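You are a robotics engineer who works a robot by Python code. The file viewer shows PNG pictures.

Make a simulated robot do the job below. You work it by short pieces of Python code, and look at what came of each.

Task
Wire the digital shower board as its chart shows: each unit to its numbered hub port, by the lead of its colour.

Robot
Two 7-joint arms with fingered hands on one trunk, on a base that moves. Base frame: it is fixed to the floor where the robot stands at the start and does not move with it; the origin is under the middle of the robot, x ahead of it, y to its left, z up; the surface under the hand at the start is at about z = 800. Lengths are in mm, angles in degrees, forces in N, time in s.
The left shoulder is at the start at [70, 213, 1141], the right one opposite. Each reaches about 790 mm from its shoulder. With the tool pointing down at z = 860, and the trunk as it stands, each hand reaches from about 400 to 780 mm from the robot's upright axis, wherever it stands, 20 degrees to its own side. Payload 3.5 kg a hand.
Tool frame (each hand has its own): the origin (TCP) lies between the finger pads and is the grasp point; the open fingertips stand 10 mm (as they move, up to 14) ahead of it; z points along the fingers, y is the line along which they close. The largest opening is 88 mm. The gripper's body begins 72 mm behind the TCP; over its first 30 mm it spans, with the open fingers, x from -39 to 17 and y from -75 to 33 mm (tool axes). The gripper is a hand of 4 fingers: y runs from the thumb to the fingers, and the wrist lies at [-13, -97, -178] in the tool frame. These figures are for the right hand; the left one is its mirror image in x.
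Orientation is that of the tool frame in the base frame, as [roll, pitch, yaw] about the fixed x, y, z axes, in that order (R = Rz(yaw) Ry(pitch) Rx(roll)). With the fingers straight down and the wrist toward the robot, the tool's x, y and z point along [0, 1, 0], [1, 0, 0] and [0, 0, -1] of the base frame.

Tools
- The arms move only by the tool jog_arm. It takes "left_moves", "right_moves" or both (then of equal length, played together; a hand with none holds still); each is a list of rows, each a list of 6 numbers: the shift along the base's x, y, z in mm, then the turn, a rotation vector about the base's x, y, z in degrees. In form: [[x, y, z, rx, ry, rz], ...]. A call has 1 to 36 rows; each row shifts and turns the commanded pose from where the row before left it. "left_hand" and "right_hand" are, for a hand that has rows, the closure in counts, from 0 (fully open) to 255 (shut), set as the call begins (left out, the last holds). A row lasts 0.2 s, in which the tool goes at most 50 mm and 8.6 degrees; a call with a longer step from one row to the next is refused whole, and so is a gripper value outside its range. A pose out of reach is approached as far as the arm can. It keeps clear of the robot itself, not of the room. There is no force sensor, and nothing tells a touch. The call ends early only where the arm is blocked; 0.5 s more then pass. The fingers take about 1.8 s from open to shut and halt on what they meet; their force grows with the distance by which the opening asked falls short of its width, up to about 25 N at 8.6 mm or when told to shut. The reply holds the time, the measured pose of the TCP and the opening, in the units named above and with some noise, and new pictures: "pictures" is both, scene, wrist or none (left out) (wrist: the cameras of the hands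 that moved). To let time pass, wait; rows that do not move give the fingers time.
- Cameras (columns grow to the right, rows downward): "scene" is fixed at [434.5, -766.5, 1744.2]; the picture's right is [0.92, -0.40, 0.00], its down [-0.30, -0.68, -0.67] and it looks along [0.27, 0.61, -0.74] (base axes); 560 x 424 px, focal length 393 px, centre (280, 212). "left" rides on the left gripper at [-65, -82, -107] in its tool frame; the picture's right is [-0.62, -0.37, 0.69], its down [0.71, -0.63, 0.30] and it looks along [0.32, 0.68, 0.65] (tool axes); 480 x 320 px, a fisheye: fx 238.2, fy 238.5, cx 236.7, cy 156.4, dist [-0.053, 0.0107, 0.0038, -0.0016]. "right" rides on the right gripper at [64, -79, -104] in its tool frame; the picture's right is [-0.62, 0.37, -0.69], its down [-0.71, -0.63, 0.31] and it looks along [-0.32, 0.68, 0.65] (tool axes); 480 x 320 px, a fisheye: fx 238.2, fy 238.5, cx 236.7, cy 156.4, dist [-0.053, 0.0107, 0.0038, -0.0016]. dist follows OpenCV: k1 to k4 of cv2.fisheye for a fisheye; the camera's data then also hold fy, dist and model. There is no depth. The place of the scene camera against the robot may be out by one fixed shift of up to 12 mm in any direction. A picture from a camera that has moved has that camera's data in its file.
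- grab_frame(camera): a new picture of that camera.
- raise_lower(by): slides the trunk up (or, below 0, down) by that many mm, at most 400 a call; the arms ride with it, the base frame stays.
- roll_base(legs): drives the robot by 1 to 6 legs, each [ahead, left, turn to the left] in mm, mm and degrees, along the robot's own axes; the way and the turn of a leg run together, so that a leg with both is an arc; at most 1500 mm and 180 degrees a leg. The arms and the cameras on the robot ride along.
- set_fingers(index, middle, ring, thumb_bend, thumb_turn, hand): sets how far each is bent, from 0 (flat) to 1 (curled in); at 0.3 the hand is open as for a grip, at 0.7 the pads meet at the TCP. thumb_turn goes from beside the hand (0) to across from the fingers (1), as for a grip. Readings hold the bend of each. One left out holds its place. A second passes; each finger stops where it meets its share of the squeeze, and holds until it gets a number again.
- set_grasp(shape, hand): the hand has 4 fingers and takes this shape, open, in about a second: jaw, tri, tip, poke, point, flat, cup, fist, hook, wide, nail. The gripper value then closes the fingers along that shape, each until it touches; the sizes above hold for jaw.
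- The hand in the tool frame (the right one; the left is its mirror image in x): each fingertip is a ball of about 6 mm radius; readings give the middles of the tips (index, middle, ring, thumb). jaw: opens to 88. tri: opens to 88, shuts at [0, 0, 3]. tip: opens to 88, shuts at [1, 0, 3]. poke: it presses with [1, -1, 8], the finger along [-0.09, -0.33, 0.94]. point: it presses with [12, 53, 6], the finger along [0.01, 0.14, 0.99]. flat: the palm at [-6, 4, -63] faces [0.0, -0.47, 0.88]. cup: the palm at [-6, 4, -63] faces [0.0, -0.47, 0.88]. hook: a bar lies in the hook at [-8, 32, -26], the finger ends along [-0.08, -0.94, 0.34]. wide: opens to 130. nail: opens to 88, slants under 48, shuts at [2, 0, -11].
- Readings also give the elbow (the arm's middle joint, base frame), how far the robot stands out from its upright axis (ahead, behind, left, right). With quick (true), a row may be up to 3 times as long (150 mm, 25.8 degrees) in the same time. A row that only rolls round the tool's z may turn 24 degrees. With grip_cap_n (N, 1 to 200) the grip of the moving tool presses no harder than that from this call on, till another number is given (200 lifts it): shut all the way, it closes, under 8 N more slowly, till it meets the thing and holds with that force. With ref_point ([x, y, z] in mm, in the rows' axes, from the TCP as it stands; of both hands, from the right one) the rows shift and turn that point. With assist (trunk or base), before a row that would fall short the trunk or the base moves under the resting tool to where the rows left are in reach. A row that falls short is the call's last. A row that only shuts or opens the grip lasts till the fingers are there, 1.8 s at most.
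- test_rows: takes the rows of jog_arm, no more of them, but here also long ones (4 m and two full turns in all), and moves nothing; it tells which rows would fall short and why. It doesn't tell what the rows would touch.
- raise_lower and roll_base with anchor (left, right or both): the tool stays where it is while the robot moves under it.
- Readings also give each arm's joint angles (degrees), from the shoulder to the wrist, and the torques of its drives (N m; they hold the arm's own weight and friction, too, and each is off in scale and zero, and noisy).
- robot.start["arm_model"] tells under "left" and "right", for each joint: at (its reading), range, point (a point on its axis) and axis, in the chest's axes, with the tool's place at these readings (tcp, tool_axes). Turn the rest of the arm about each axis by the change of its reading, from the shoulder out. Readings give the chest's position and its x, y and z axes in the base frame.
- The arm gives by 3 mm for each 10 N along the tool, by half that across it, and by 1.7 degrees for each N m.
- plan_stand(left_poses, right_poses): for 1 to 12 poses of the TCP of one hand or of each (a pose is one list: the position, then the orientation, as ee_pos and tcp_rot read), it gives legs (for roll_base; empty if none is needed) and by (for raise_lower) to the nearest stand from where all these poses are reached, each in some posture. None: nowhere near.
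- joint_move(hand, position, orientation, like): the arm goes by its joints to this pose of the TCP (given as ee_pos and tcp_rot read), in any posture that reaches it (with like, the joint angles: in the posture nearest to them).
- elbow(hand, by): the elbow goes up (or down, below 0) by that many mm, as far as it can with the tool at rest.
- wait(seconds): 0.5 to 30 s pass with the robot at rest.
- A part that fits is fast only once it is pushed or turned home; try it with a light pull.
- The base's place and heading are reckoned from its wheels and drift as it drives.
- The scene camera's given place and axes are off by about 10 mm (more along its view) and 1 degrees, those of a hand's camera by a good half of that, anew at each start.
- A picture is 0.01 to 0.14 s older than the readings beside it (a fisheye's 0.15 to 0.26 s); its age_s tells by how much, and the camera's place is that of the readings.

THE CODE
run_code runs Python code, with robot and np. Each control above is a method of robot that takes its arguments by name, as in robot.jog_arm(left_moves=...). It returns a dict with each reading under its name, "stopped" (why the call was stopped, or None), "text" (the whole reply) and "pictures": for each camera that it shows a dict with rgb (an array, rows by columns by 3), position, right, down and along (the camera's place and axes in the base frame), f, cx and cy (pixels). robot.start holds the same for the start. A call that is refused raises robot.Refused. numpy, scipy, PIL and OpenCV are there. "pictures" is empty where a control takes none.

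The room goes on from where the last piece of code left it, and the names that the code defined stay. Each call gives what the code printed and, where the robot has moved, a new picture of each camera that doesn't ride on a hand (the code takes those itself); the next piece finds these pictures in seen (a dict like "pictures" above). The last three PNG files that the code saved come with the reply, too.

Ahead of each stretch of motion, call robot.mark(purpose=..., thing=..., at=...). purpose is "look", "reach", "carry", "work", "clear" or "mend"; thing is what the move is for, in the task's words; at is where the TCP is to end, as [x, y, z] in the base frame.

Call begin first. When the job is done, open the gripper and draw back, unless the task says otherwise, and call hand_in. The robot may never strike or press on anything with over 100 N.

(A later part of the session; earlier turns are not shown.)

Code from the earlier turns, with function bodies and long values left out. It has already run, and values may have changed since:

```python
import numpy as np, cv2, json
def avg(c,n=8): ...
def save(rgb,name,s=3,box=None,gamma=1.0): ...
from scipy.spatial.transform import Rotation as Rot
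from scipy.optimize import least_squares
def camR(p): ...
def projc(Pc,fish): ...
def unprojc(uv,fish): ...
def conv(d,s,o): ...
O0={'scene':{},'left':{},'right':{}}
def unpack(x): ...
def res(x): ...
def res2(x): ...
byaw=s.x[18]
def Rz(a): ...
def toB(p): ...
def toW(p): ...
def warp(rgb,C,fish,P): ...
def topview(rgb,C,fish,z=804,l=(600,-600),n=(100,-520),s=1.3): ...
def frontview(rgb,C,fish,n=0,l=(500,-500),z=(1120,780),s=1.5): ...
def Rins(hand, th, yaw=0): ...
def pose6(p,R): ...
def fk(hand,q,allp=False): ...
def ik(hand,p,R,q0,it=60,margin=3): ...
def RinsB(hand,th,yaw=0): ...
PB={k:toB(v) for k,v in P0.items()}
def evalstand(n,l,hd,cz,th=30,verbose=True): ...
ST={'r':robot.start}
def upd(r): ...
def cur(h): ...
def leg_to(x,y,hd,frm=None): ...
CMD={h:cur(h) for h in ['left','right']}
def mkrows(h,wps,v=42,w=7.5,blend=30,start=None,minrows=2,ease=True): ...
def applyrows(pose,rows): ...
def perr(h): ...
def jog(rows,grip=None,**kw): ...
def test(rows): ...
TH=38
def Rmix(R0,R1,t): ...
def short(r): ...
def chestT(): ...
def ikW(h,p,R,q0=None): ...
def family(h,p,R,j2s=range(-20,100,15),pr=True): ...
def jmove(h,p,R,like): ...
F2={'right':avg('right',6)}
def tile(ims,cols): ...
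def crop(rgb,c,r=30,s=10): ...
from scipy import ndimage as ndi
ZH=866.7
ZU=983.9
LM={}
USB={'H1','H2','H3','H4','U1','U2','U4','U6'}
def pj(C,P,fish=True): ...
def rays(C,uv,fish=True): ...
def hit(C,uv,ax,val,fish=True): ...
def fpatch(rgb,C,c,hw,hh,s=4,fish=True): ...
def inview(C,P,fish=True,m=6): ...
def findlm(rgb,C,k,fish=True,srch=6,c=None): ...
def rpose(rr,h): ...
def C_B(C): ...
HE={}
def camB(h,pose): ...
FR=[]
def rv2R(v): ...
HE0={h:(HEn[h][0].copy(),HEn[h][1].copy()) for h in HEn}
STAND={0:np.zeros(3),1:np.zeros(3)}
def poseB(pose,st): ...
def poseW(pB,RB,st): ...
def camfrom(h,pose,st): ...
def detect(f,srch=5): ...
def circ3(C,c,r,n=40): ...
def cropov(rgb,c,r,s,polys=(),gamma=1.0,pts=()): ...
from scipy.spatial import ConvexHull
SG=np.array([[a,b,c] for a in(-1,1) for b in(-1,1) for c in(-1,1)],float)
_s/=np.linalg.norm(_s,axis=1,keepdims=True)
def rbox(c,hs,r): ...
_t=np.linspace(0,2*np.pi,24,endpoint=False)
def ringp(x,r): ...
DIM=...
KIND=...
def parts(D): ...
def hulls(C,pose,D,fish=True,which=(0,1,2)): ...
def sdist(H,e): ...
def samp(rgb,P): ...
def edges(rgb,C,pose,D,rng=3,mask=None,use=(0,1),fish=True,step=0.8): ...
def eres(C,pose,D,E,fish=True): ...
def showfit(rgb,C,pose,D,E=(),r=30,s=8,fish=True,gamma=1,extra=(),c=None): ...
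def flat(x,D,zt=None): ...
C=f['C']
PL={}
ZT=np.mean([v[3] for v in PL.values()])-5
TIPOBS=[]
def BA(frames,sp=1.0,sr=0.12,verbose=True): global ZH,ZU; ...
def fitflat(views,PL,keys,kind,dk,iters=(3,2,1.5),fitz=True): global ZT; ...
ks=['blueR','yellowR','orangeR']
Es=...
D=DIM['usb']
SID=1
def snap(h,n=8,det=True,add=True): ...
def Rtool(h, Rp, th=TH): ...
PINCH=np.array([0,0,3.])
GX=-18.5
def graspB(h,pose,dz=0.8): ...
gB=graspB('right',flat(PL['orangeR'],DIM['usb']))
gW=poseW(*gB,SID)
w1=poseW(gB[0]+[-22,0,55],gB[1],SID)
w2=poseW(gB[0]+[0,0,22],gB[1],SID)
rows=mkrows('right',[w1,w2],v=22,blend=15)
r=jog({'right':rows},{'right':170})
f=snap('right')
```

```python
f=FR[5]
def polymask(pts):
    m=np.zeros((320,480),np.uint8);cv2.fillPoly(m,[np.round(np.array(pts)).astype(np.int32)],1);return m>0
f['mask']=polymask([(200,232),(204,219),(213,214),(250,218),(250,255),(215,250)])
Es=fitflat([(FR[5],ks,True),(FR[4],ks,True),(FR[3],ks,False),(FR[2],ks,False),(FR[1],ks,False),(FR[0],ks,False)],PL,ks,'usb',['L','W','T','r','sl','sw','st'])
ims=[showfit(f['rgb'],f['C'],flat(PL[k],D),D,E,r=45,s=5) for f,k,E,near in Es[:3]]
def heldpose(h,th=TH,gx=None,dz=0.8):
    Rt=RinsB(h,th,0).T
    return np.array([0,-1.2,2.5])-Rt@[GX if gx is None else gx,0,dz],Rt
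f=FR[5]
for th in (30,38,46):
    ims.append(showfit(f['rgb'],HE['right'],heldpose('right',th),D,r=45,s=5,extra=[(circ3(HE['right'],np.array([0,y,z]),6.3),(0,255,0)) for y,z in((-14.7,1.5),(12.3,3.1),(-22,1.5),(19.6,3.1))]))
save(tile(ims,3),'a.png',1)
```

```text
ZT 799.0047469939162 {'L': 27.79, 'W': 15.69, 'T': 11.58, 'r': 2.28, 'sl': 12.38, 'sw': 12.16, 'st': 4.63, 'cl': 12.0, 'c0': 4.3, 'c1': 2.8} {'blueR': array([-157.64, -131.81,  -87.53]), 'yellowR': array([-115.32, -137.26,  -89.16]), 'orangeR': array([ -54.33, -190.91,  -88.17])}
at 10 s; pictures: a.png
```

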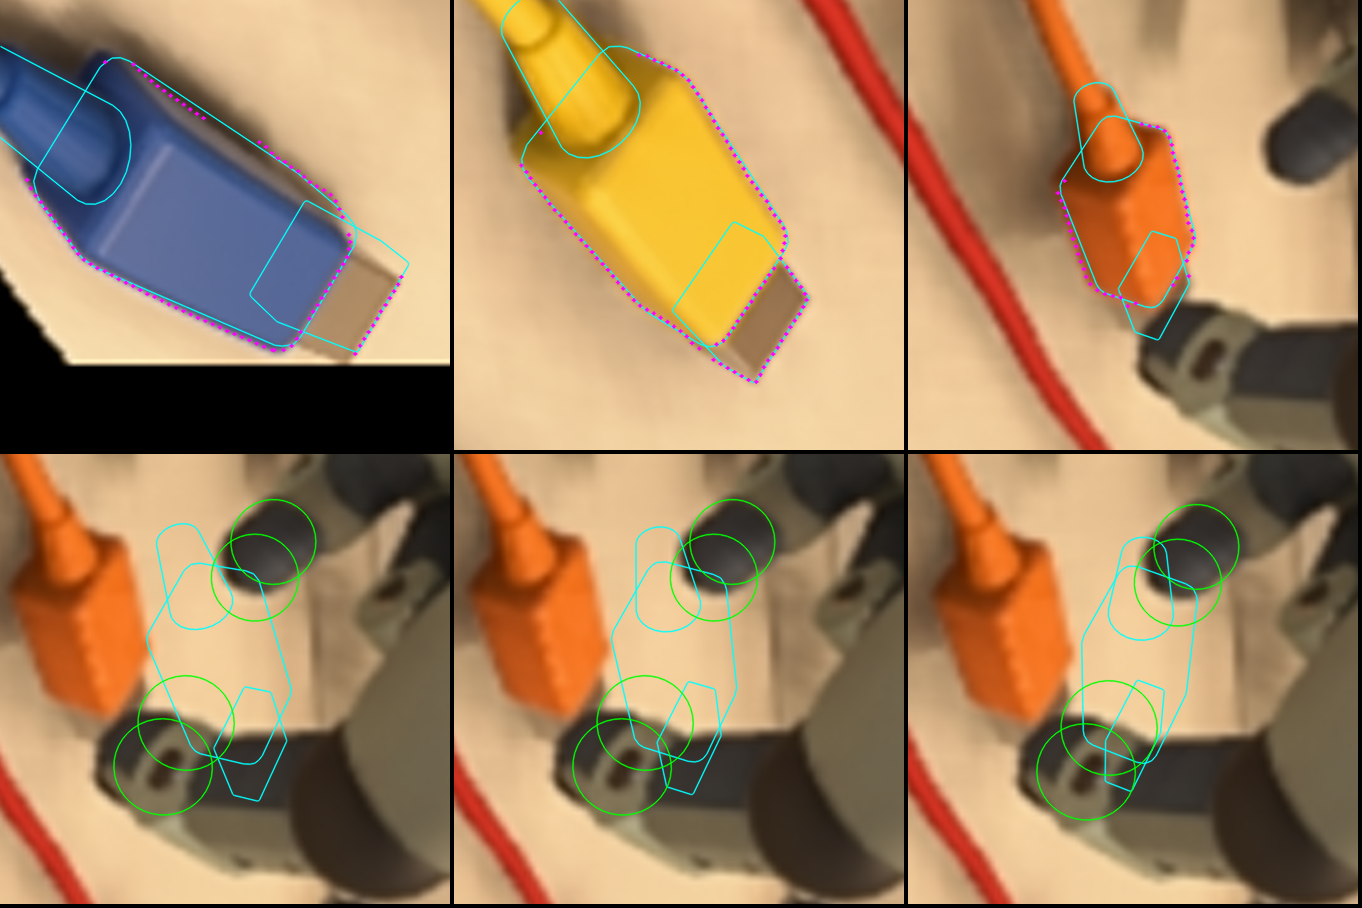

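```python
def dC(C,d): return C[0]+d[:3],rv2R(d[3:])@C[1]
def lmres(f,C):
    ks=list(f['obs'])
    if not ks: return np.zeros(0)
    return ((pj(C,np.array([LM[k] for k in ks]))-np.array([f['obs'][k] for k in ks]))/np.array([0.3 if k[0]=='D' else 0.15 for k in ks])[:,None]).ravel()
def fitflat2(views,keys,kind,dk,iters=(4,3,2,1.5),sz=5):
    global ZT
    D=DIM[kind];D0=dict(D);nv=len(views);dc=np.zeros(6*nv);Z0=ZT
    for rng in iters:
        Es=[(i,k,edges(f['rgb'],dC(f['C'],dc[6*i:6*i+6]),flat(PL[k],D),D,rng if near else 1.5,f.get('mask'),use=(0,1) if near else (0,)),near) for i,(f,ks,near) in enumerate(views) for k in ks]
        def rs(x):
            Dx=dict(D);Dx.update(zip(dk,x[1:1+len(dk)]));X=x[1+len(dk):-6*nv].reshape(-1,3);d=x[-6*nv:].reshape(-1,6);Cs=[dC(v[0]['C'],d[i]) for i,v in enumerate(views)]
            return np.concatenate([eres(Cs[i],flat(X[keys.index(k)],Dx,x[0]),Dx,E)*(1 if near else .6)/.4 for i,k,E,near in Es]+[lmres(v[0],C) for v,C in zip(views,Cs)]+[(d/[.8,.8,.8,.1,.1,.1]).ravel(),(x[1:1+len(dk)]-[D0[a] for a in dk])/1.,[(x[0]-Z0)/sz]])
        x0=np.r_[ZT,[D[a] for a in dk],np.concatenate([PL[k][:3] for k in keys]),dc]
        s=least_squares(rs,x0,loss='cauchy',f_scale=1.5,max_nfev=15,x_scale='jac')
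        ZT=s.x[0];D.update(zip(dk,s.x[1:1+len(dk)]));dc=s.x[-6*nv:]
        for i,k in enumerate(keys): PL[k]=s.x[1+len(dk)+3*i:4+len(dk)+3*i].copy()
    print('ZT',ZT,{a:round(float(D[a]),2) for a in D},{k:PL[k] for k in keys});print(dc.reshape(-1,6))
    return [(views[i][0],dC(views[i][0]['C'],dc[6*i:6*i+6]),k,E,near) for i,k,E,near in Es]
DIM['usb'].update(L=28,W=14.5,T=12.5,r=2,sl=12,sw=12,st=6,cl=10,c0=4,c1=2.5);ZT=799
for k,v in dict(blueR=(-157.85,-131.8,-89.84),yellowR=(-114.69,-136.95,-89.73),orangeR=(-54.66,-190.22,-89.85)).items(): PL[k]=np.array(v)
Es=fitflat2([(FR[5],ks,True),(FR[4],ks,True),(FR[3],ks,False),(FR[1],ks,False)],ks,'usb',['L','W','T','r','sl','sw','st'])
ims=[showfit(f['rgb'],C,flat(PL[k],D),D,E,r=45 if i<3 else 32,s=5 if i<3 else 7) for i,(f,C,k,E,near) in enumerate(Es[:6])]
for k in ['U6','H7','H8']: ims.append(fpatch(FR[4]['rgb'],FR[4]['C'],LM[k],15,15,15)[0])
save(tile(ims,3),'a.png',1)
```

```text
ZT 798.5829725842692 {'L': 27.62, 'W': 14.78, 'T': 13.26, 'r': 2.28, 'sl': 11.55, 'sw': 11.9, 'st': 7.52, 'cl': 10.0, 'c0': 4.0, 'c1': 2.5} {'blueR': array([-158.09, -131.52,  -90.21]), 'yellowR': array([-114.96, -136.69,  -89.82]), 'orangeR': array([ -54.93, -189.92,  -90.2 ])}
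[[ 0.8  -0.65  0.03 -0.21  0.12  0.12]
 [-0.23  0.11 -0.03  0.01 -0.03 -0.  ]
 [-0.08  0.06 -0.07 -0.   -0.01 -0.01]
 [ 0.02 -0.19 -0.04 -0.   -0.    0.02]]
at 10 s; pictures: a.png
```

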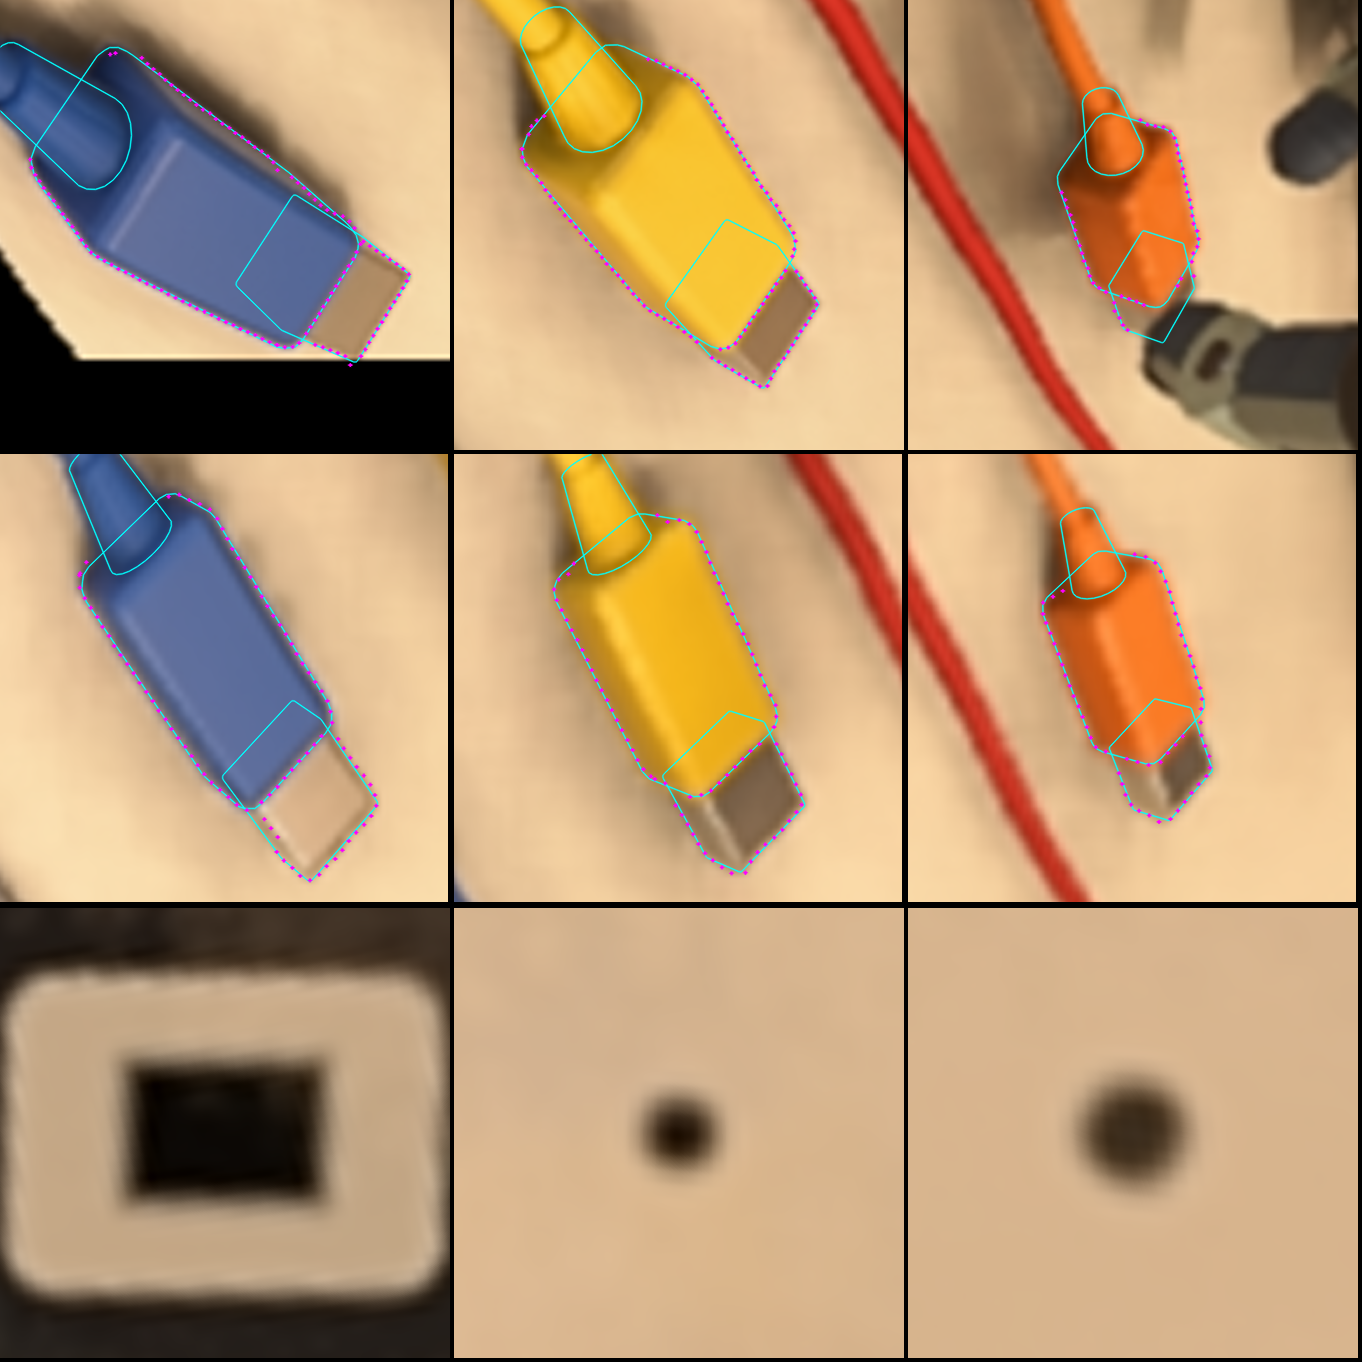

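```python
def tool_of(h,C):
    R=C[1]@HE[h][1].T;return C[0]-R@HE[h][0],R
def goal_from(h,C,tB):
    """commanded pose that brings the tool, seen at camera pose C, to board pose tB"""
    p,R=tool_of(h,C);A=Rz(byaw-STAND[SID][2])
    return CMD[h][0]+A@(tB[0]-p),A@tB[1]@R.T@A.T@CMD[h][1]
PINCH=np.array([0,-1,3.2])
C5=Es[0][1]
gB=graspB('right',flat(PL['orangeR'],DIM['usb']),0.6)
g=goal_from('right',C5,gB);print(g[0]-CMD['right'][0])
rows=mkrows('right',[g],v=10)
r=jog({'right':rows})
fa=snap('right',4,add=False)
r=jog({'right':[[0.]*6]},{'right':255});print(r['right_fingertips'],r['right_bend'])
fb=snap('right',8,add=False)
save(tile([crop(fa['rgb'],(228,205),45,8),crop(fb['rgb'],(228,205),45,8)],2),'a.png',1)
```

```text
[ -0.49   0.96 -21.32]
t 11.6 right err [ 0.53  2.42  1.13  0.17  0.15 -0.14] open 29.0 q [105.4, 7.9, 28.7, 87.9, 57.4, 27.3, -18.9] chest z 1140.9
t 12.7 right err [ 0.63  1.52  1.23  0.15 -0.25 -0.04] open 7.0 q [105.4, 7.9, 28.6, 88.0, 57.4, 27.7, -18.7] chest z 1140.8
[[0.3, 11.2, 4.0], [-7.5, -2.4, -40.1], [-20.7, -6.2, -46.3], [-0.1, -13.3, 3.6]] [0.63, 0.93, 0.95, 0.65, 1.0]
at 13 s; pictures: scene, a.png
```

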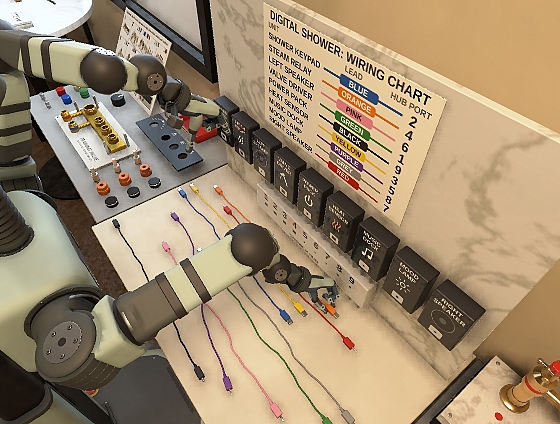

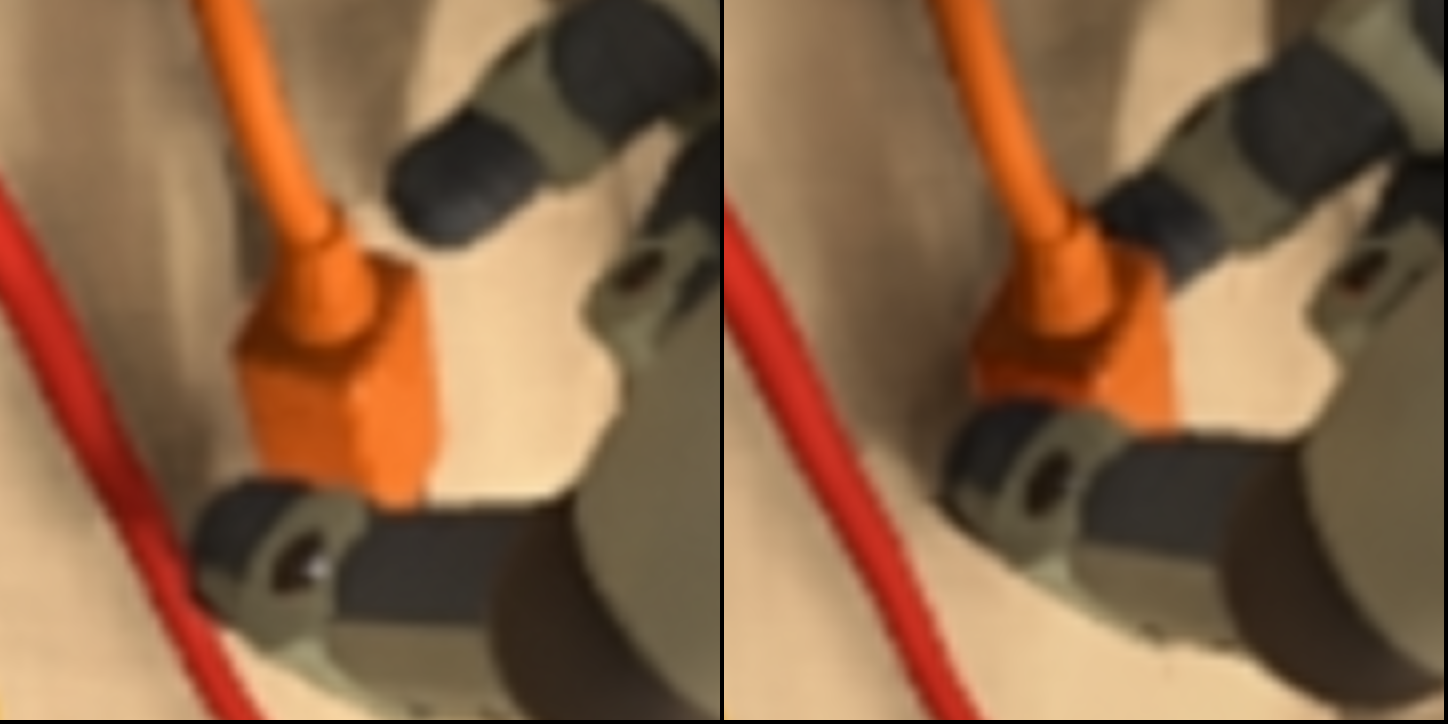

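```python
def colmask(rgb,col):
    pass
def fingermask(rgb,C,pose,D,grow=1.5):
    # pixels near the plug that are dark or grey-green (fingers) rather than plug or backdrop
    a=np.asarray(rgb,np.float32);mx=a.max(2);mn=a.min(2)
    m=(mx<125)&((mx-mn)<38)
    m=ndi.binary_opening(m,iterations=2)
    return ndi.distance_transform_edt(~m)<=grow+.5
def dP(pose,x): return pose[0]+pose[1]@x[:3],pose[1]@rv2R(x[3:])
def fitpose(views,pose0,D,sig=(2,1,1,2,3,2),iters=(4,3,2,1.5),piv=-18.5,x0=None):
    """views: (rgb,C,mask,use); pose prior about a point piv on the plug's axis"""
    x=np.zeros(6) if x0 is None else x0;pv=np.array([piv,0,0.])
    def mk(x):
        R=pose0[1]@rv2R(x[3:]);return pose0[0]+pose0[1]@(pv+x[:3])-R@pv,R
    for rng in iters:
        Es=[edges(rgb,C,mk(x),D,rng,m,use) for rgb,C,m,use in views]
        s=least_squares(lambda x:np.concatenate([eres(v[1],mk(x),D,E)/.4 for v,E in zip(views,Es)]+[x/np.array(sig)]),x,loss='cauchy',f_scale=1.5,max_nfev=20)
        x=s.x
    return mk(x),Es,x,np.sqrt(np.diag(np.linalg.inv(s.jac.T@s.jac)))
D=DIM['usb'];ims=[]
for f in (fa,fb):
    p0=heldpose('right')
    m=fingermask(f['rgb'],None,None,None)
    ps,Es_,x,sd=fitpose([(f['rgb'],HE['right'],m,(0,))],p0,D,sig=(2,2,2,1,1,1))
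    print(x,sd,list(f['obs']));ims.append(showfit(f['rgb'],HE['right'],ps,D,Es_[0],r=35,s=10))
    ks_=['blueR','yellowR']
    C=f['C']
    for rng in (4,3,2):
        E=[edges(f['rgb'],C,flat(PL[k],D),D,rng) for k in ks_]
        s=least_squares(lambda d:np.concatenate([eres(dC(f['C'],d),flat(PL[k],D),D,e)/.4 for k,e in zip(ks_,E)]+[lmres(f,dC(f['C'],d)),d/[2,2,2,.2,.2,.2]]),np.zeros(6),loss='cauchy',f_scale=1.5);C=dC(f['C'],s.x)
    print('cam corr',s.x,'tool',tool_of('right',C)[0],'wanted',gB[0])
save(tile(ims,2),'a.png',1);save(fb['rgb'],'b.png',3)
```

```text
[ 1.81 -0.   -2.39 -2.65 -0.27 -0.11] [0.95 0.69 0.42 1.41 0.4  0.72] ['H7', 'H8']
cam corr [ 0.57 -2.42 -0.06 -0.14  0.54  0.1 ] tool [ -53.53 -168.94  809.56] wanted [ -53.86 -169.45  808.33]
[-2.07 -1.84 -0.13  0.16  0.33 -0.18] [1.23 0.95 0.52 1.   0.67 0.95] ['H7', 'H8']
cam corr [ 2.1  -1.45 -0.46 -0.1   0.87  0.06] tool [ -52.45 -168.88  808.65] wanted [ -53.86 -169.45  808.33]
at 13 s; pictures: a.png, b.png
```

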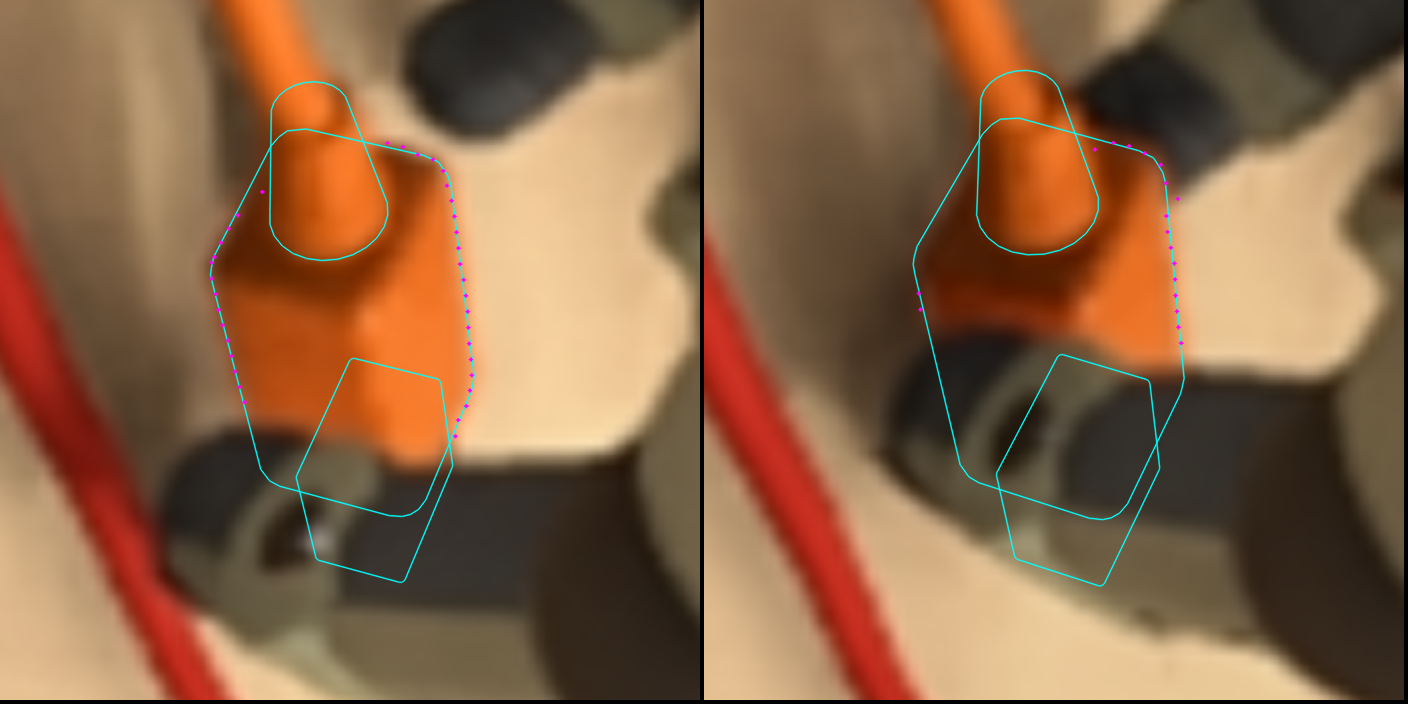

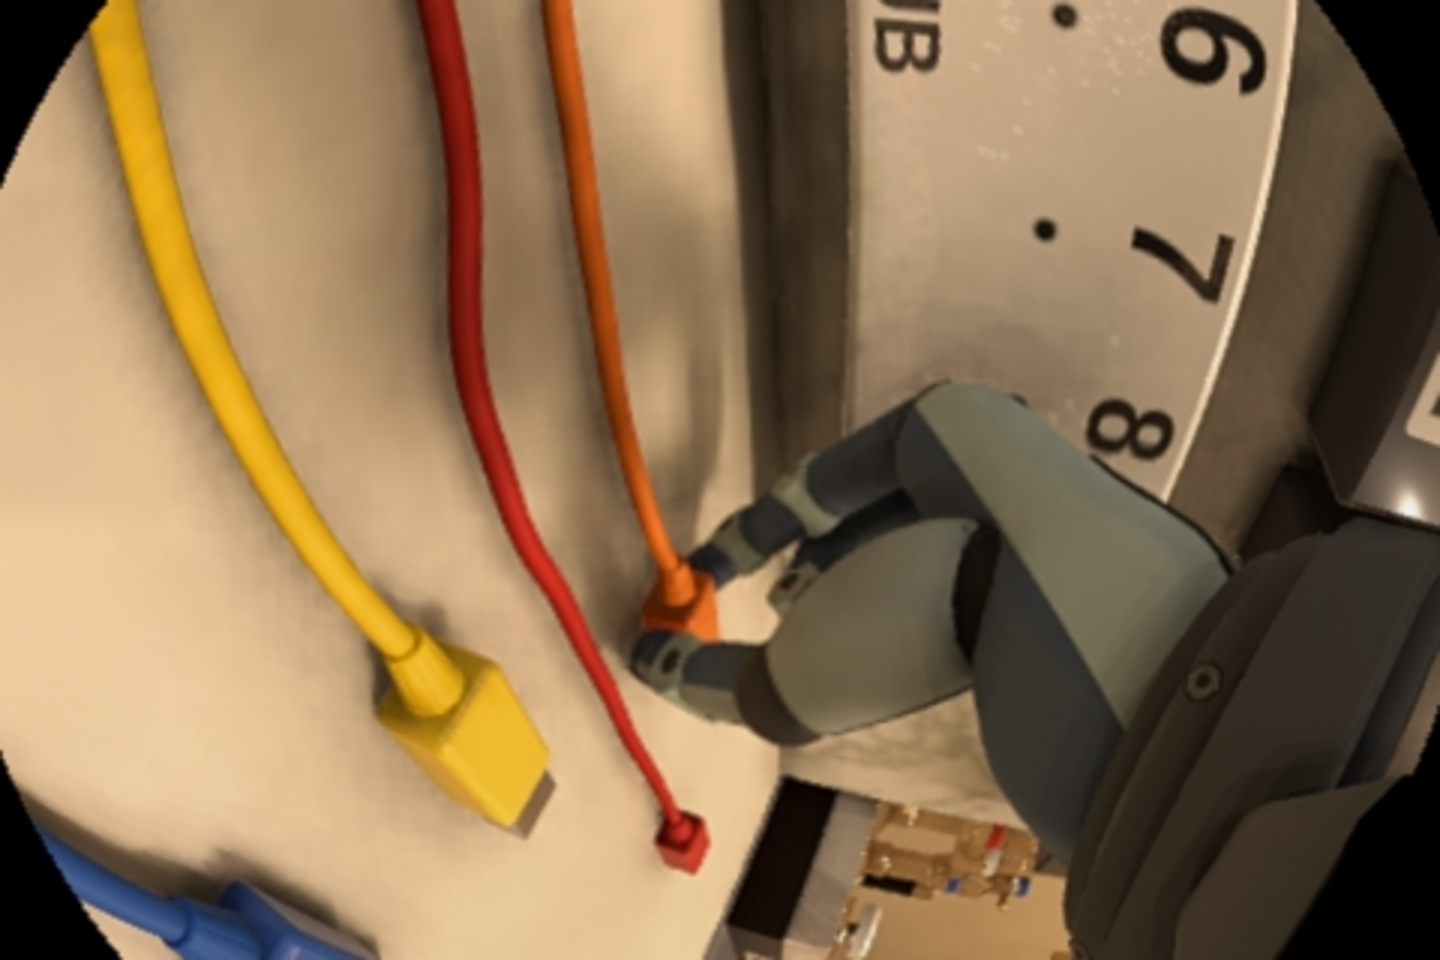

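```python
HELD={}
p0=heldpose('right');HELD['right']=(p0[0]+p0[1]@[0,-.5,-1.2],p0[1])
def tool_for(h,plugpose):
    hp,hR=HELD[h];R=plugpose[1]@hR.T;return plugpose[0]-R@hp,R
def plugat(p,yaw=0): return np.array(p,float),Rz(yaw)
def obs_pose(h,port,dl=115,n=-48,dz=12,yaw=20):
    sg=1 if h=='left' else -1
    return np.array([n,LM[port][1]+sg*dl,LM[port][2]+dz]),RinsB(h,TH,sg*yaw)
W=lambda pose:poseW(pose[0],pose[1],SID)
k='H4';T=LM[k]
wr=[W(tool_for('right',plugat([-65,-188,845],-88))),W(tool_for('right',plugat([-95,-90,890],-50))),W(tool_for('right',plugat([-70,T[1]-10,T[2]+5],-5))),W(tool_for('right',plugat([-26,T[1],T[2]],0)))]
rowsR=mkrows('right',wr,v=30,w=7,blend=25)
ob=W(obs_pose('left',k))
print(poseB(CMD['left'],SID)[0])
rowsL=mkrows('left',[W((np.array([-130,200,1010.]),RinsB('left',25,45))),ob],v=32,w=7,blend=50)
print(len(rowsR),len(rowsL))
def pad(a,b):
    n=max(len(a),len(b));return a+[[0.]*6]*(n-len(a)),b+[[0.]*6]*(n-len(b))
rowsL,rowsR=pad(rowsL,rowsR)
test({'left':rowsL,'right':rowsR})
Co=camfrom('left',ob,SID);print(Co[0],pj(Co,T),pj(Co,T+[-50,0,0]),np.linalg.norm(Co[0]-T))
print(ikW('left',*ob,[110,25,30,90,0,0,-100]))
```

```text
[-168.78  153.61 1203.2 ]
16 14
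every row is in reach
left fingertips at the last pose, as now bent (base frame): [[732.0, -74.0, 882.0], [688.0, -42.0, 919.0], [692.0, -36.0, 934.0], [679.0, 8.0, 883.0]]
right fingertips at the last pose, as now bent (base frame): [[733.0, -132.0, 871.0], [715.0, -150.0, 910.0], [723.0, -152.0, 924.0], [737.0, -156.0, 872.0]]
[-186.83  189.01  925.53] [207.92 114.8 ] [213.28  78.46] 242.16948394339266
(array([115.87,  15.9 ,  35.52, 102.79,   6.94,  24.35, -94.99]), np.float64(0.19384995431178367))
at 13 s; pictures: scene
```

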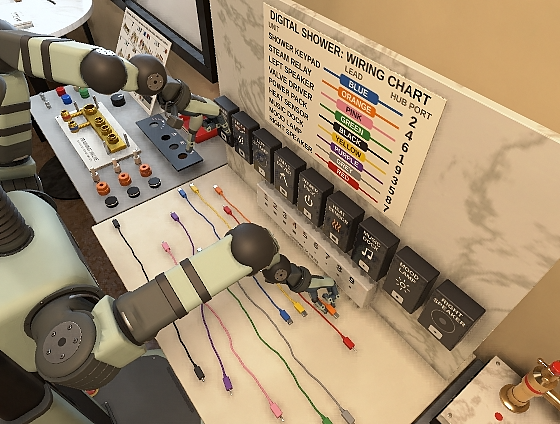

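```python
robot.mark(purpose='carry',thing='orange lead to hub port 4',at=[float(v) for v in wr[-1][0]])
r=jog({'left':rowsL,'right':rowsR},{'left':170});print(r['right_fingertips'])
fR=snap('right');fL=snap('left');BA(FR,verbose=3);print(list(fR['obs']),list(fL['obs']))
save(fR['rgb'],'a.png',3);save(fL['rgb'],'b.png',3)
```

```text
t 16.7 left err [ 0.51  1.02 -0.84  0.12 -0.04  0.16] open 29.2 q [116.5, 15.2, 34.8, 103.4, 6.8, 25.0, -94.0] chest z 1141.8
t 16.7 right err [-0.74  0.66  0.79 -0.02  0.1   0.1 ] open 7.7 q [116.0, 18.4, 25.5, 98.2, -13.0, 6.4, -113.4] chest z 1141.8
[[1.7, 9.7, 4.7], [-6.7, -1.8, -50.4], [-21.1, -3.1, -55.6], [3.4, -12.1, 2.2]]
HE
[[ -3.82   7.15  -1.25   0.01   0.11  -0.47]
 [  8.41  -8.45 -13.93   0.29   0.15   0.09]]
sd
[[0.67 0.57 0.83 0.12 0.09 0.15]
 [0.62 0.58 0.74 0.12 0.08 0.16]]
stands {0: array([ 0.77, -1.4 ,  0.16]), 1: array([ 3.5 , -8.03,  0.2 ])} ZH,ZU,nU [870.72 988.98  -0.38] [0.64 0.65 0.24]
5 right 1 rms 0.0 d [ 0.05  0.13  0.2   0.   -0.    0.  ]
6 right 2 rms 0.06 d [ 0.03 -0.69 -0.26 -0.01  0.   -0.01]
7 left 4 rms 0.06 d [-0.27  0.21  0.45  0.02 -0.08 -0.04]
['H5', 'D5'] ['H4', 'U5', 'H8', 'H9']
at 17 s; pictures: scene, a.png, b.png
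```

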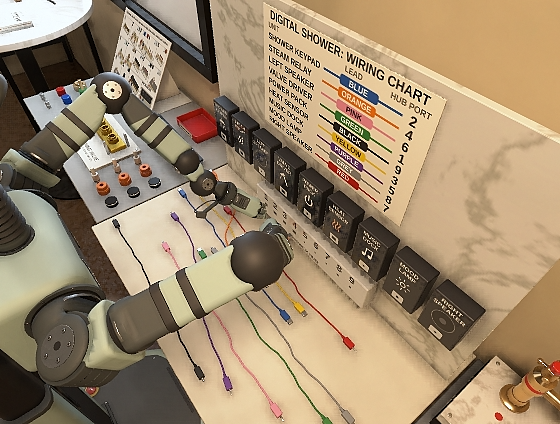

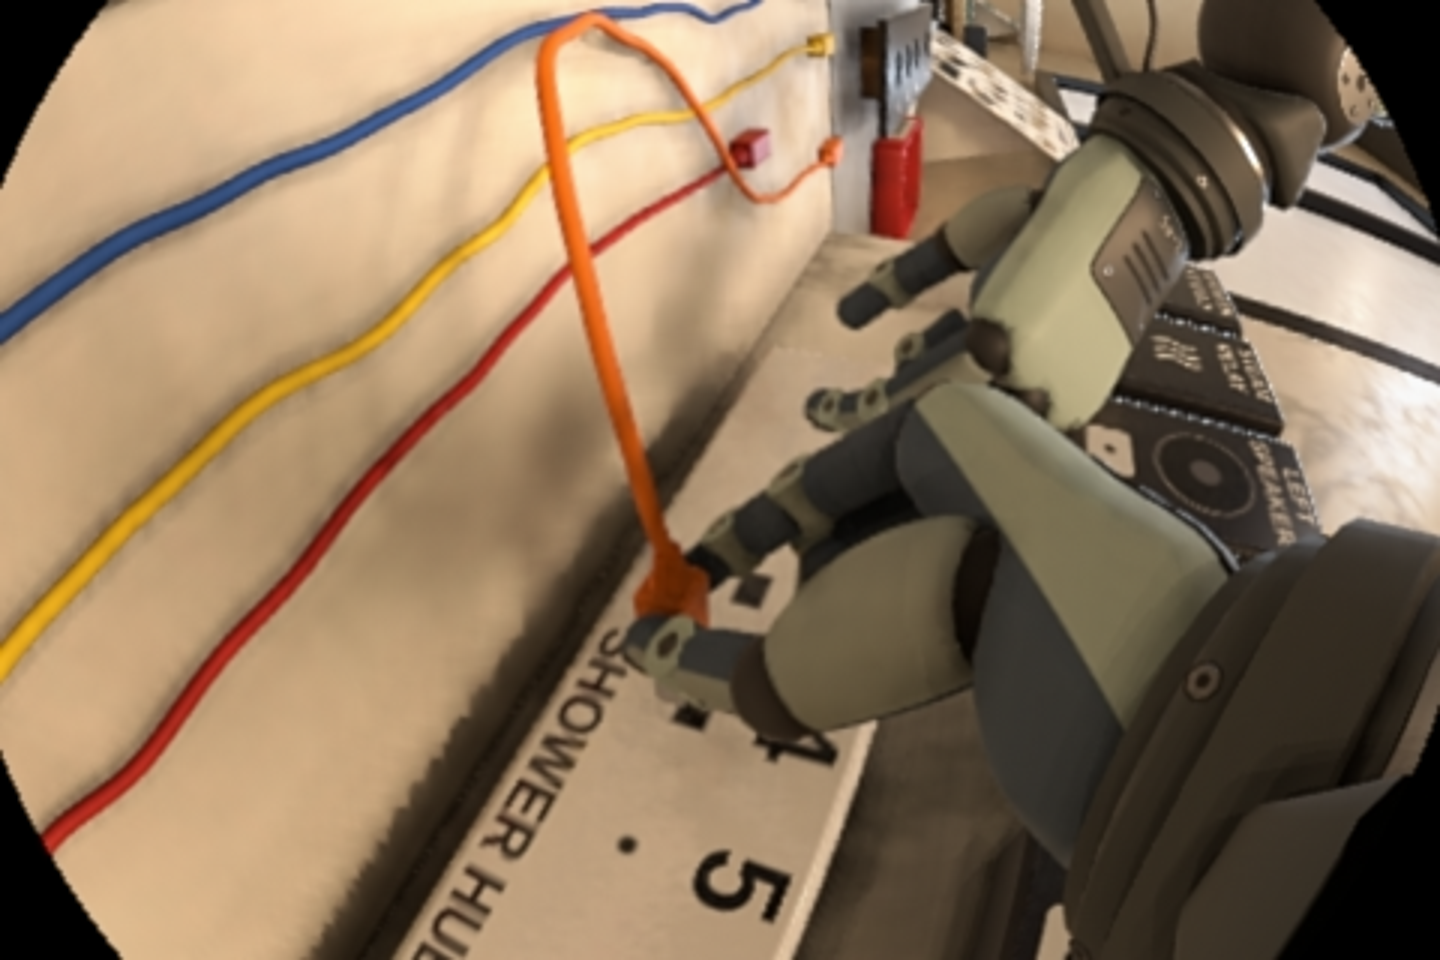

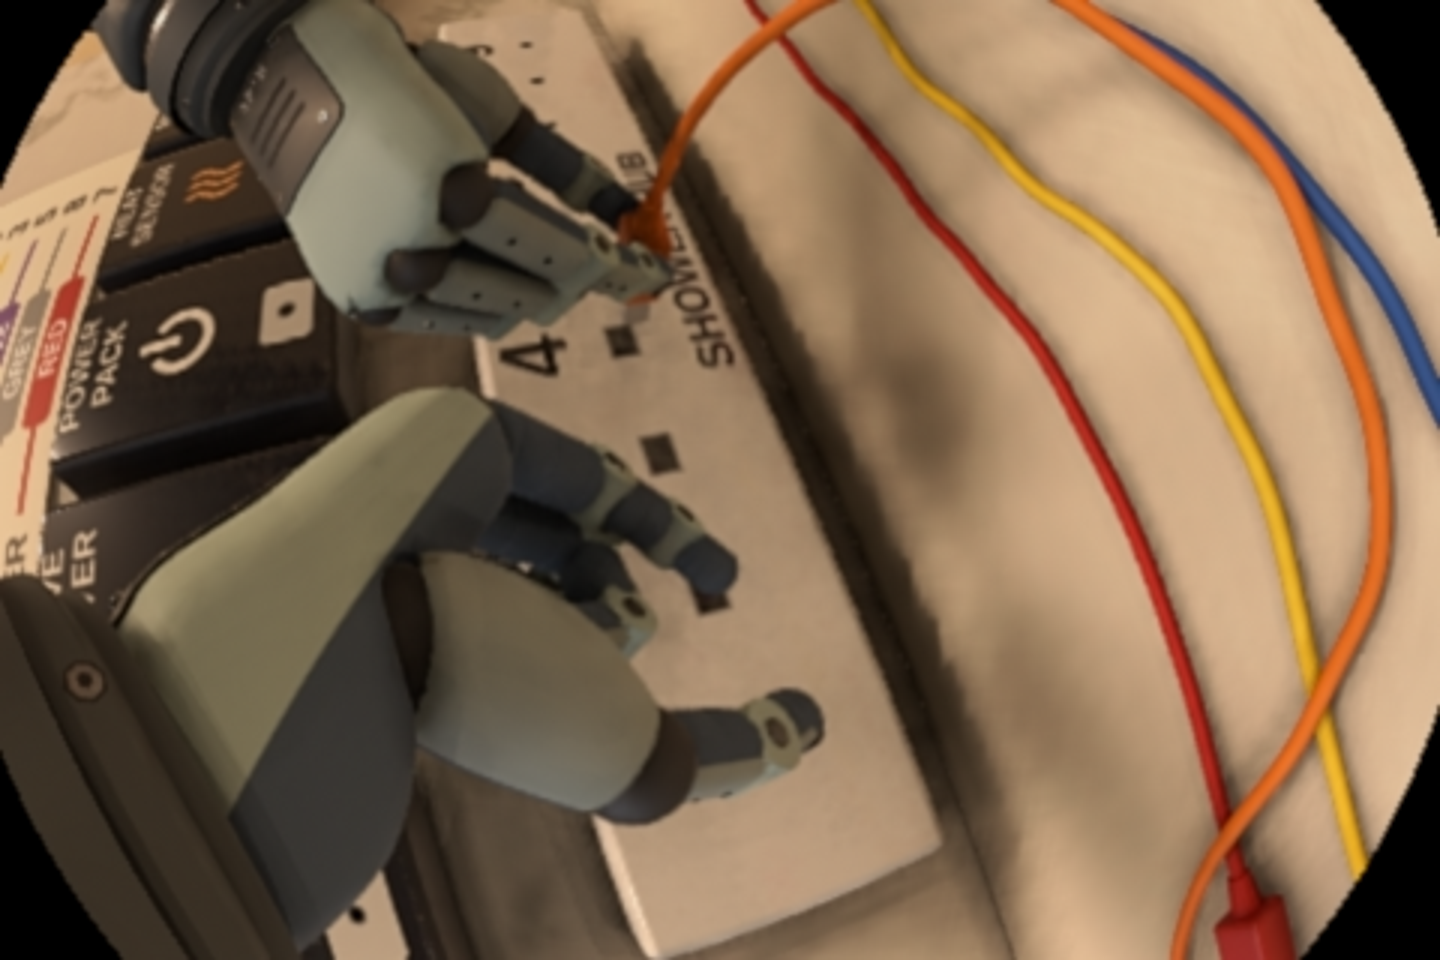

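```python
fR['rgb']=avg('right',16)['rgb'].astype(np.float32);fL['rgb']=avg('left',16)['rgb'].astype(np.float32)
for f in (fR,fL):
    for k in LM:
        o=findlm(f['rgb'],f['C'],k,srch=3)
        if o and o['con']>0.2: print(f['h'],k,o['P']-LM[k],round(o['con'],2),round(o['ring'],2),round(o['area'],1),o['ok'])
def plugB(h,C):
    p,R=tool_of(h,C);return p+R@HELD[h][0],R@HELD[h][1]
def holeline(C,k):
    if k in USB: return pj(C,LM[k]+np.array([[0,a*6.7,b*4.65] for a,b in[(-1,-1),(1,-1),(1,1),(-1,1),(-1,-1)]]))
    r=3.5 if k in('H8','H9','U5','U8') else 2.5;t=np.linspace(0,2*np.pi,25);return pj(C,LM[k]+np.stack([0*t,r*np.cos(t),r*np.sin(t)],1))
pp=plugB('right',fR['C']);print(pp[0])
ims=[]
for f in (fR,fL):
    c=pj(f['C'],pp[0]+[-8,0,0]);rr=36 if f is fR else 30;s=10 if f is fR else 12
    ims+=[cropov(f['rgb'],c,rr,s,gamma=.7),showfit(f['rgb'],f['C'],pp,D,r=rr,s=s,gamma=.7,c=c,extra=[(holeline(f['C'],'H4'),(0,255,0))])]
save(tile(ims,2),'a.png',1)
```

```text
right H1 [ 0.    4.88 -4.94] 0.58 0.52 118.9 False
right H3 [ 0.    3.52 -1.13] 0.79 0.7 180.0 False
right U3 [-0.    1.22  1.5 ] 0.58 0.37 26.6 False
right H4 [ 0.   -2.45  0.29] 0.91 0.47 62.8 False
right D4 [ 0.    2.79 -5.85] 0.87 0.91 337.9 False
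right H5 [0.   0.03 0.01] 0.81 0.02 19.7 True
right D5 [ 0.   -0.06 -0.01] 0.95 0.16 211.0 True
left H1 [ 0.   -3.42  7.  ] 0.57 0.51 208.3 False
left D1 [ 0.    2.63 -0.59] 0.67 0.58 385.7 False
left H3 [0.   0.52 0.39] 0.73 0.66 133.4 False
left H4 [ 0.   -0.11 -0.02] 0.79 0.24 134.1 True
left D4 [0.   0.04 0.25] 0.86 0.44 204.3 False
left H5 [ 0.   -5.55 -2.82] 0.59 0.65 62.7 False
left D5 [ 0.   -0.94  5.49] 0.85 0.86 251.0 False
left U5 [-0.    0.14 -0.02] 0.85 0.01 36.1 True
left U6 [-0.    3.59 -5.36] 0.44 0.43 106.6 False
left U7 [0.  3.3 4.1] 0.43 0.45 68.6 False
left H8 [0.   0.01 0.02] 0.62 0.04 46.9 True
left H9 [ 0.    0.01 -0.06] 0.55 0.03 51.2 True
left D9 [ 0.    0.01 -2.19] 0.58 0.31 188.3 False
[-26.07  44.7  871.23]
at 17 s; pictures: a.png
```

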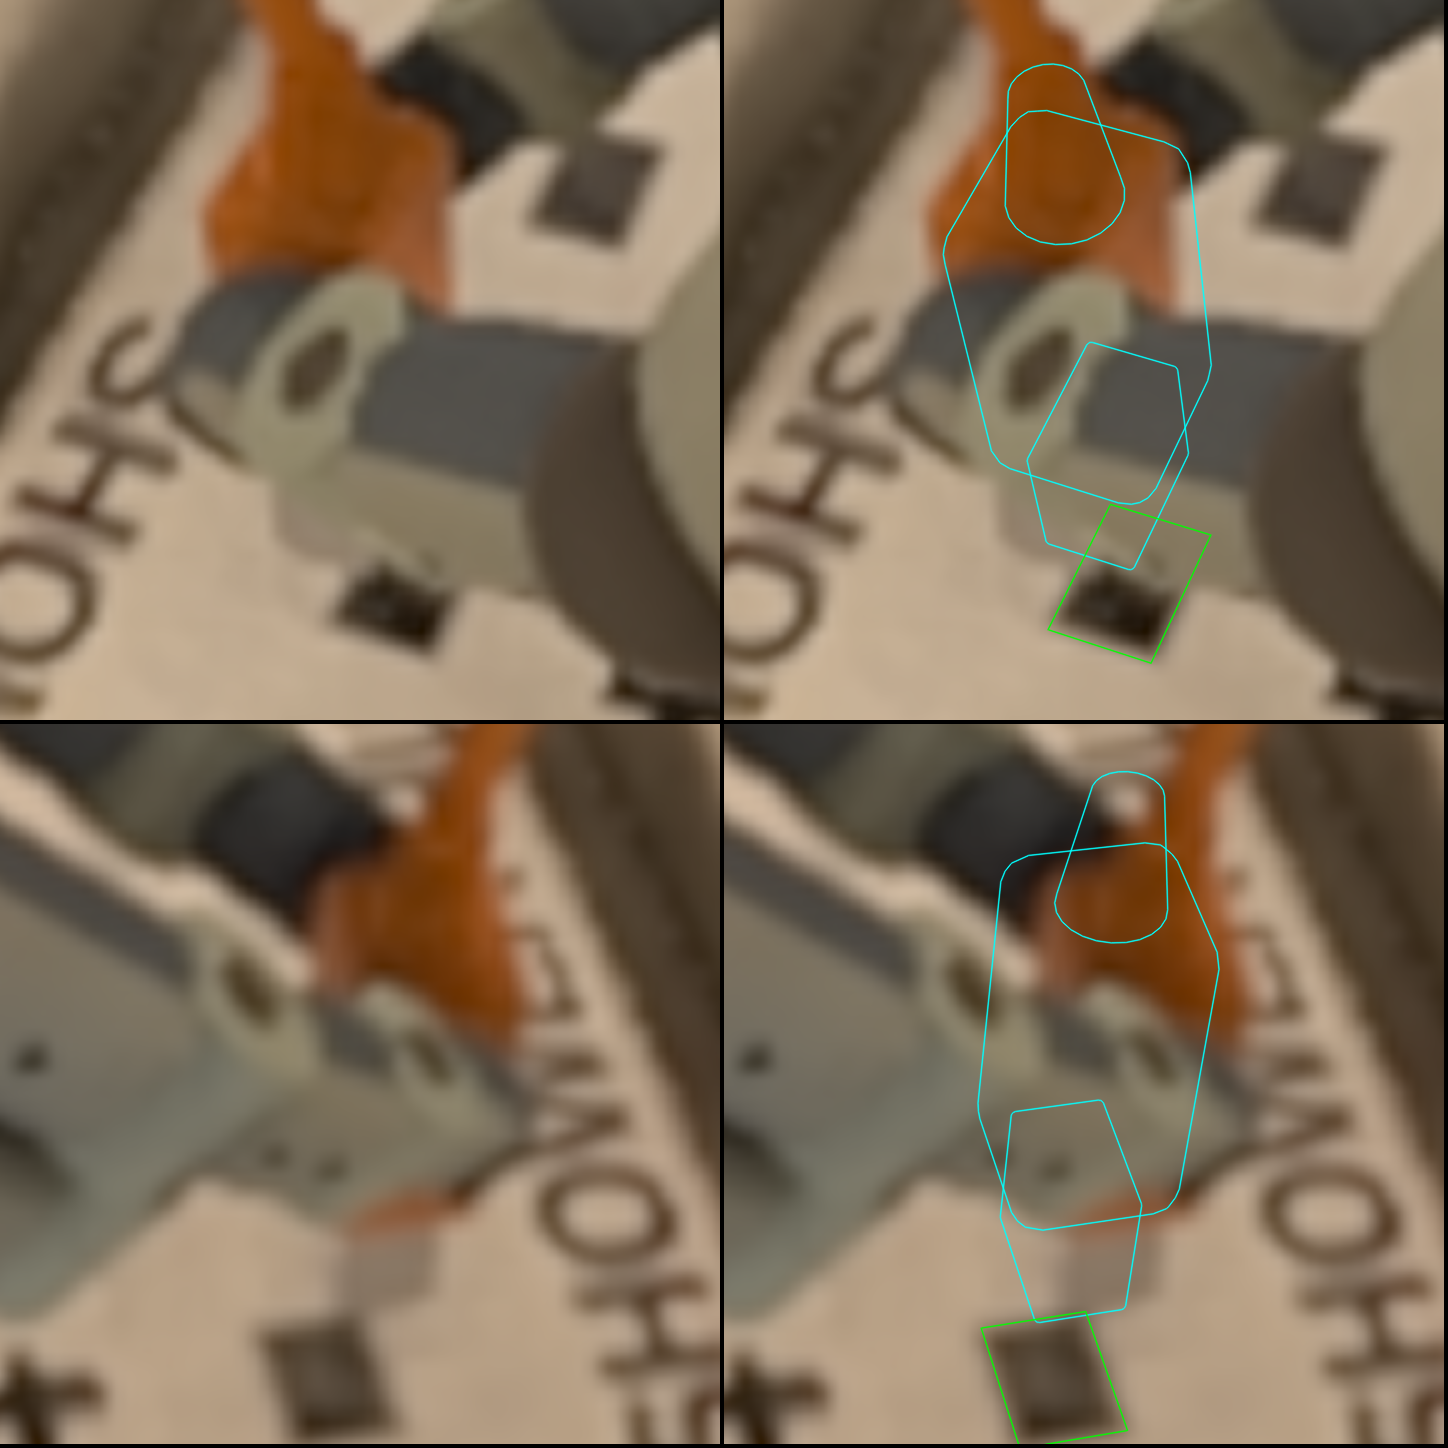

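```python
def fingercaps(h,tips):
    sx=1 if h=='right' else -1;I=np.array(tips[0],float);T=np.array(tips[3],float);m=np.array([sx,1,1.])
    return [(I,I+m*[0,6,-10],6.6),(I+m*[0,6,-10],I+m*[1,14,-27],7.6),(I+m*[1,14,-27],m*[7,30,-62],8.5),
            (T+m*[0,.5,0],T+m*[0,-3,-7],7.2),(T+m*[0,-3,-7],m*[0,-29,-30],7.8)]
def capmask(C,tool,h,tips,ref,grow=1.0,behind=4):
    m=np.zeros((320*4,480*4),np.uint8);dref=np.linalg.norm(ref-C[0]);polys=[]
    for a,b,r in fingercaps(h,tips):
        a=tool[0]+tool[1]@a;b=tool[0]+tool[1]@b
        if np.linalg.norm(a-C[0])>dref+behind and np.linalg.norm(b-C[0])>dref-6: continue
        uv=np.vstack([circ3(C,a,r),circ3(C,b,r)]);H=uv[ConvexHull(uv).vertices];polys.append(np.vstack([H,H[:1]]))
        cv2.fillConvexPoly(m,np.round(H*4).astype(np.int32),1)
    m=ndi.distance_transform_edt(m==0)<=grow*4
    return m[2::4,2::4],polys
tool=tool_of('right',fR['C']);ref=tool[0]+tool[1]@PINCH
ims=[]
for f in (fR,fL):
    f['mask'],polys=capmask(f['C'],tool,'right',fR['tips'],ref)
    c=pj(f['C'],pp[0]+[-8,0,0]);rr=45 if f is fR else 36;s=8 if f is fR else 10
    ims.append(cropov(f['rgb'],c,rr,s,[(p,(255,255,0)) for p in polys],.7))
p1=(pp[0]+[-1,0,-2.5],pp[1])
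ps,Es_,x,sd=fitpose([(f['rgb'],f['C'],f['mask'],(0,1)) for f in (fR,fL)],p1,D,sig=(2,2,2,5,5,5),iters=(4,3,3,2,1.5,1.5))
print(x,sd,'tip',ps[0]+ps[1]@[D['sl'],0,0]-LM['H4'])
for f,E in zip((fR,fL),Es_):
    c=pj(f['C'],pp[0]+[-8,0,0]);rr=36 if f is fR else 30;s=10 if f is fR else 12
    ims.append(showfit(f['rgb'],f['C'],ps,D,E,r=rr,s=s,gamma=.7,c=c))
save(tile(ims,2),'a.png',1)
```

```text
[ 1.54  1.48  0.17  3.25  1.59 -5.85] [0.13 0.11 0.05 0.81 0.22 0.35] tip [-14.15  -1.84  -2.75]
at 17 s; pictures: a.png
```

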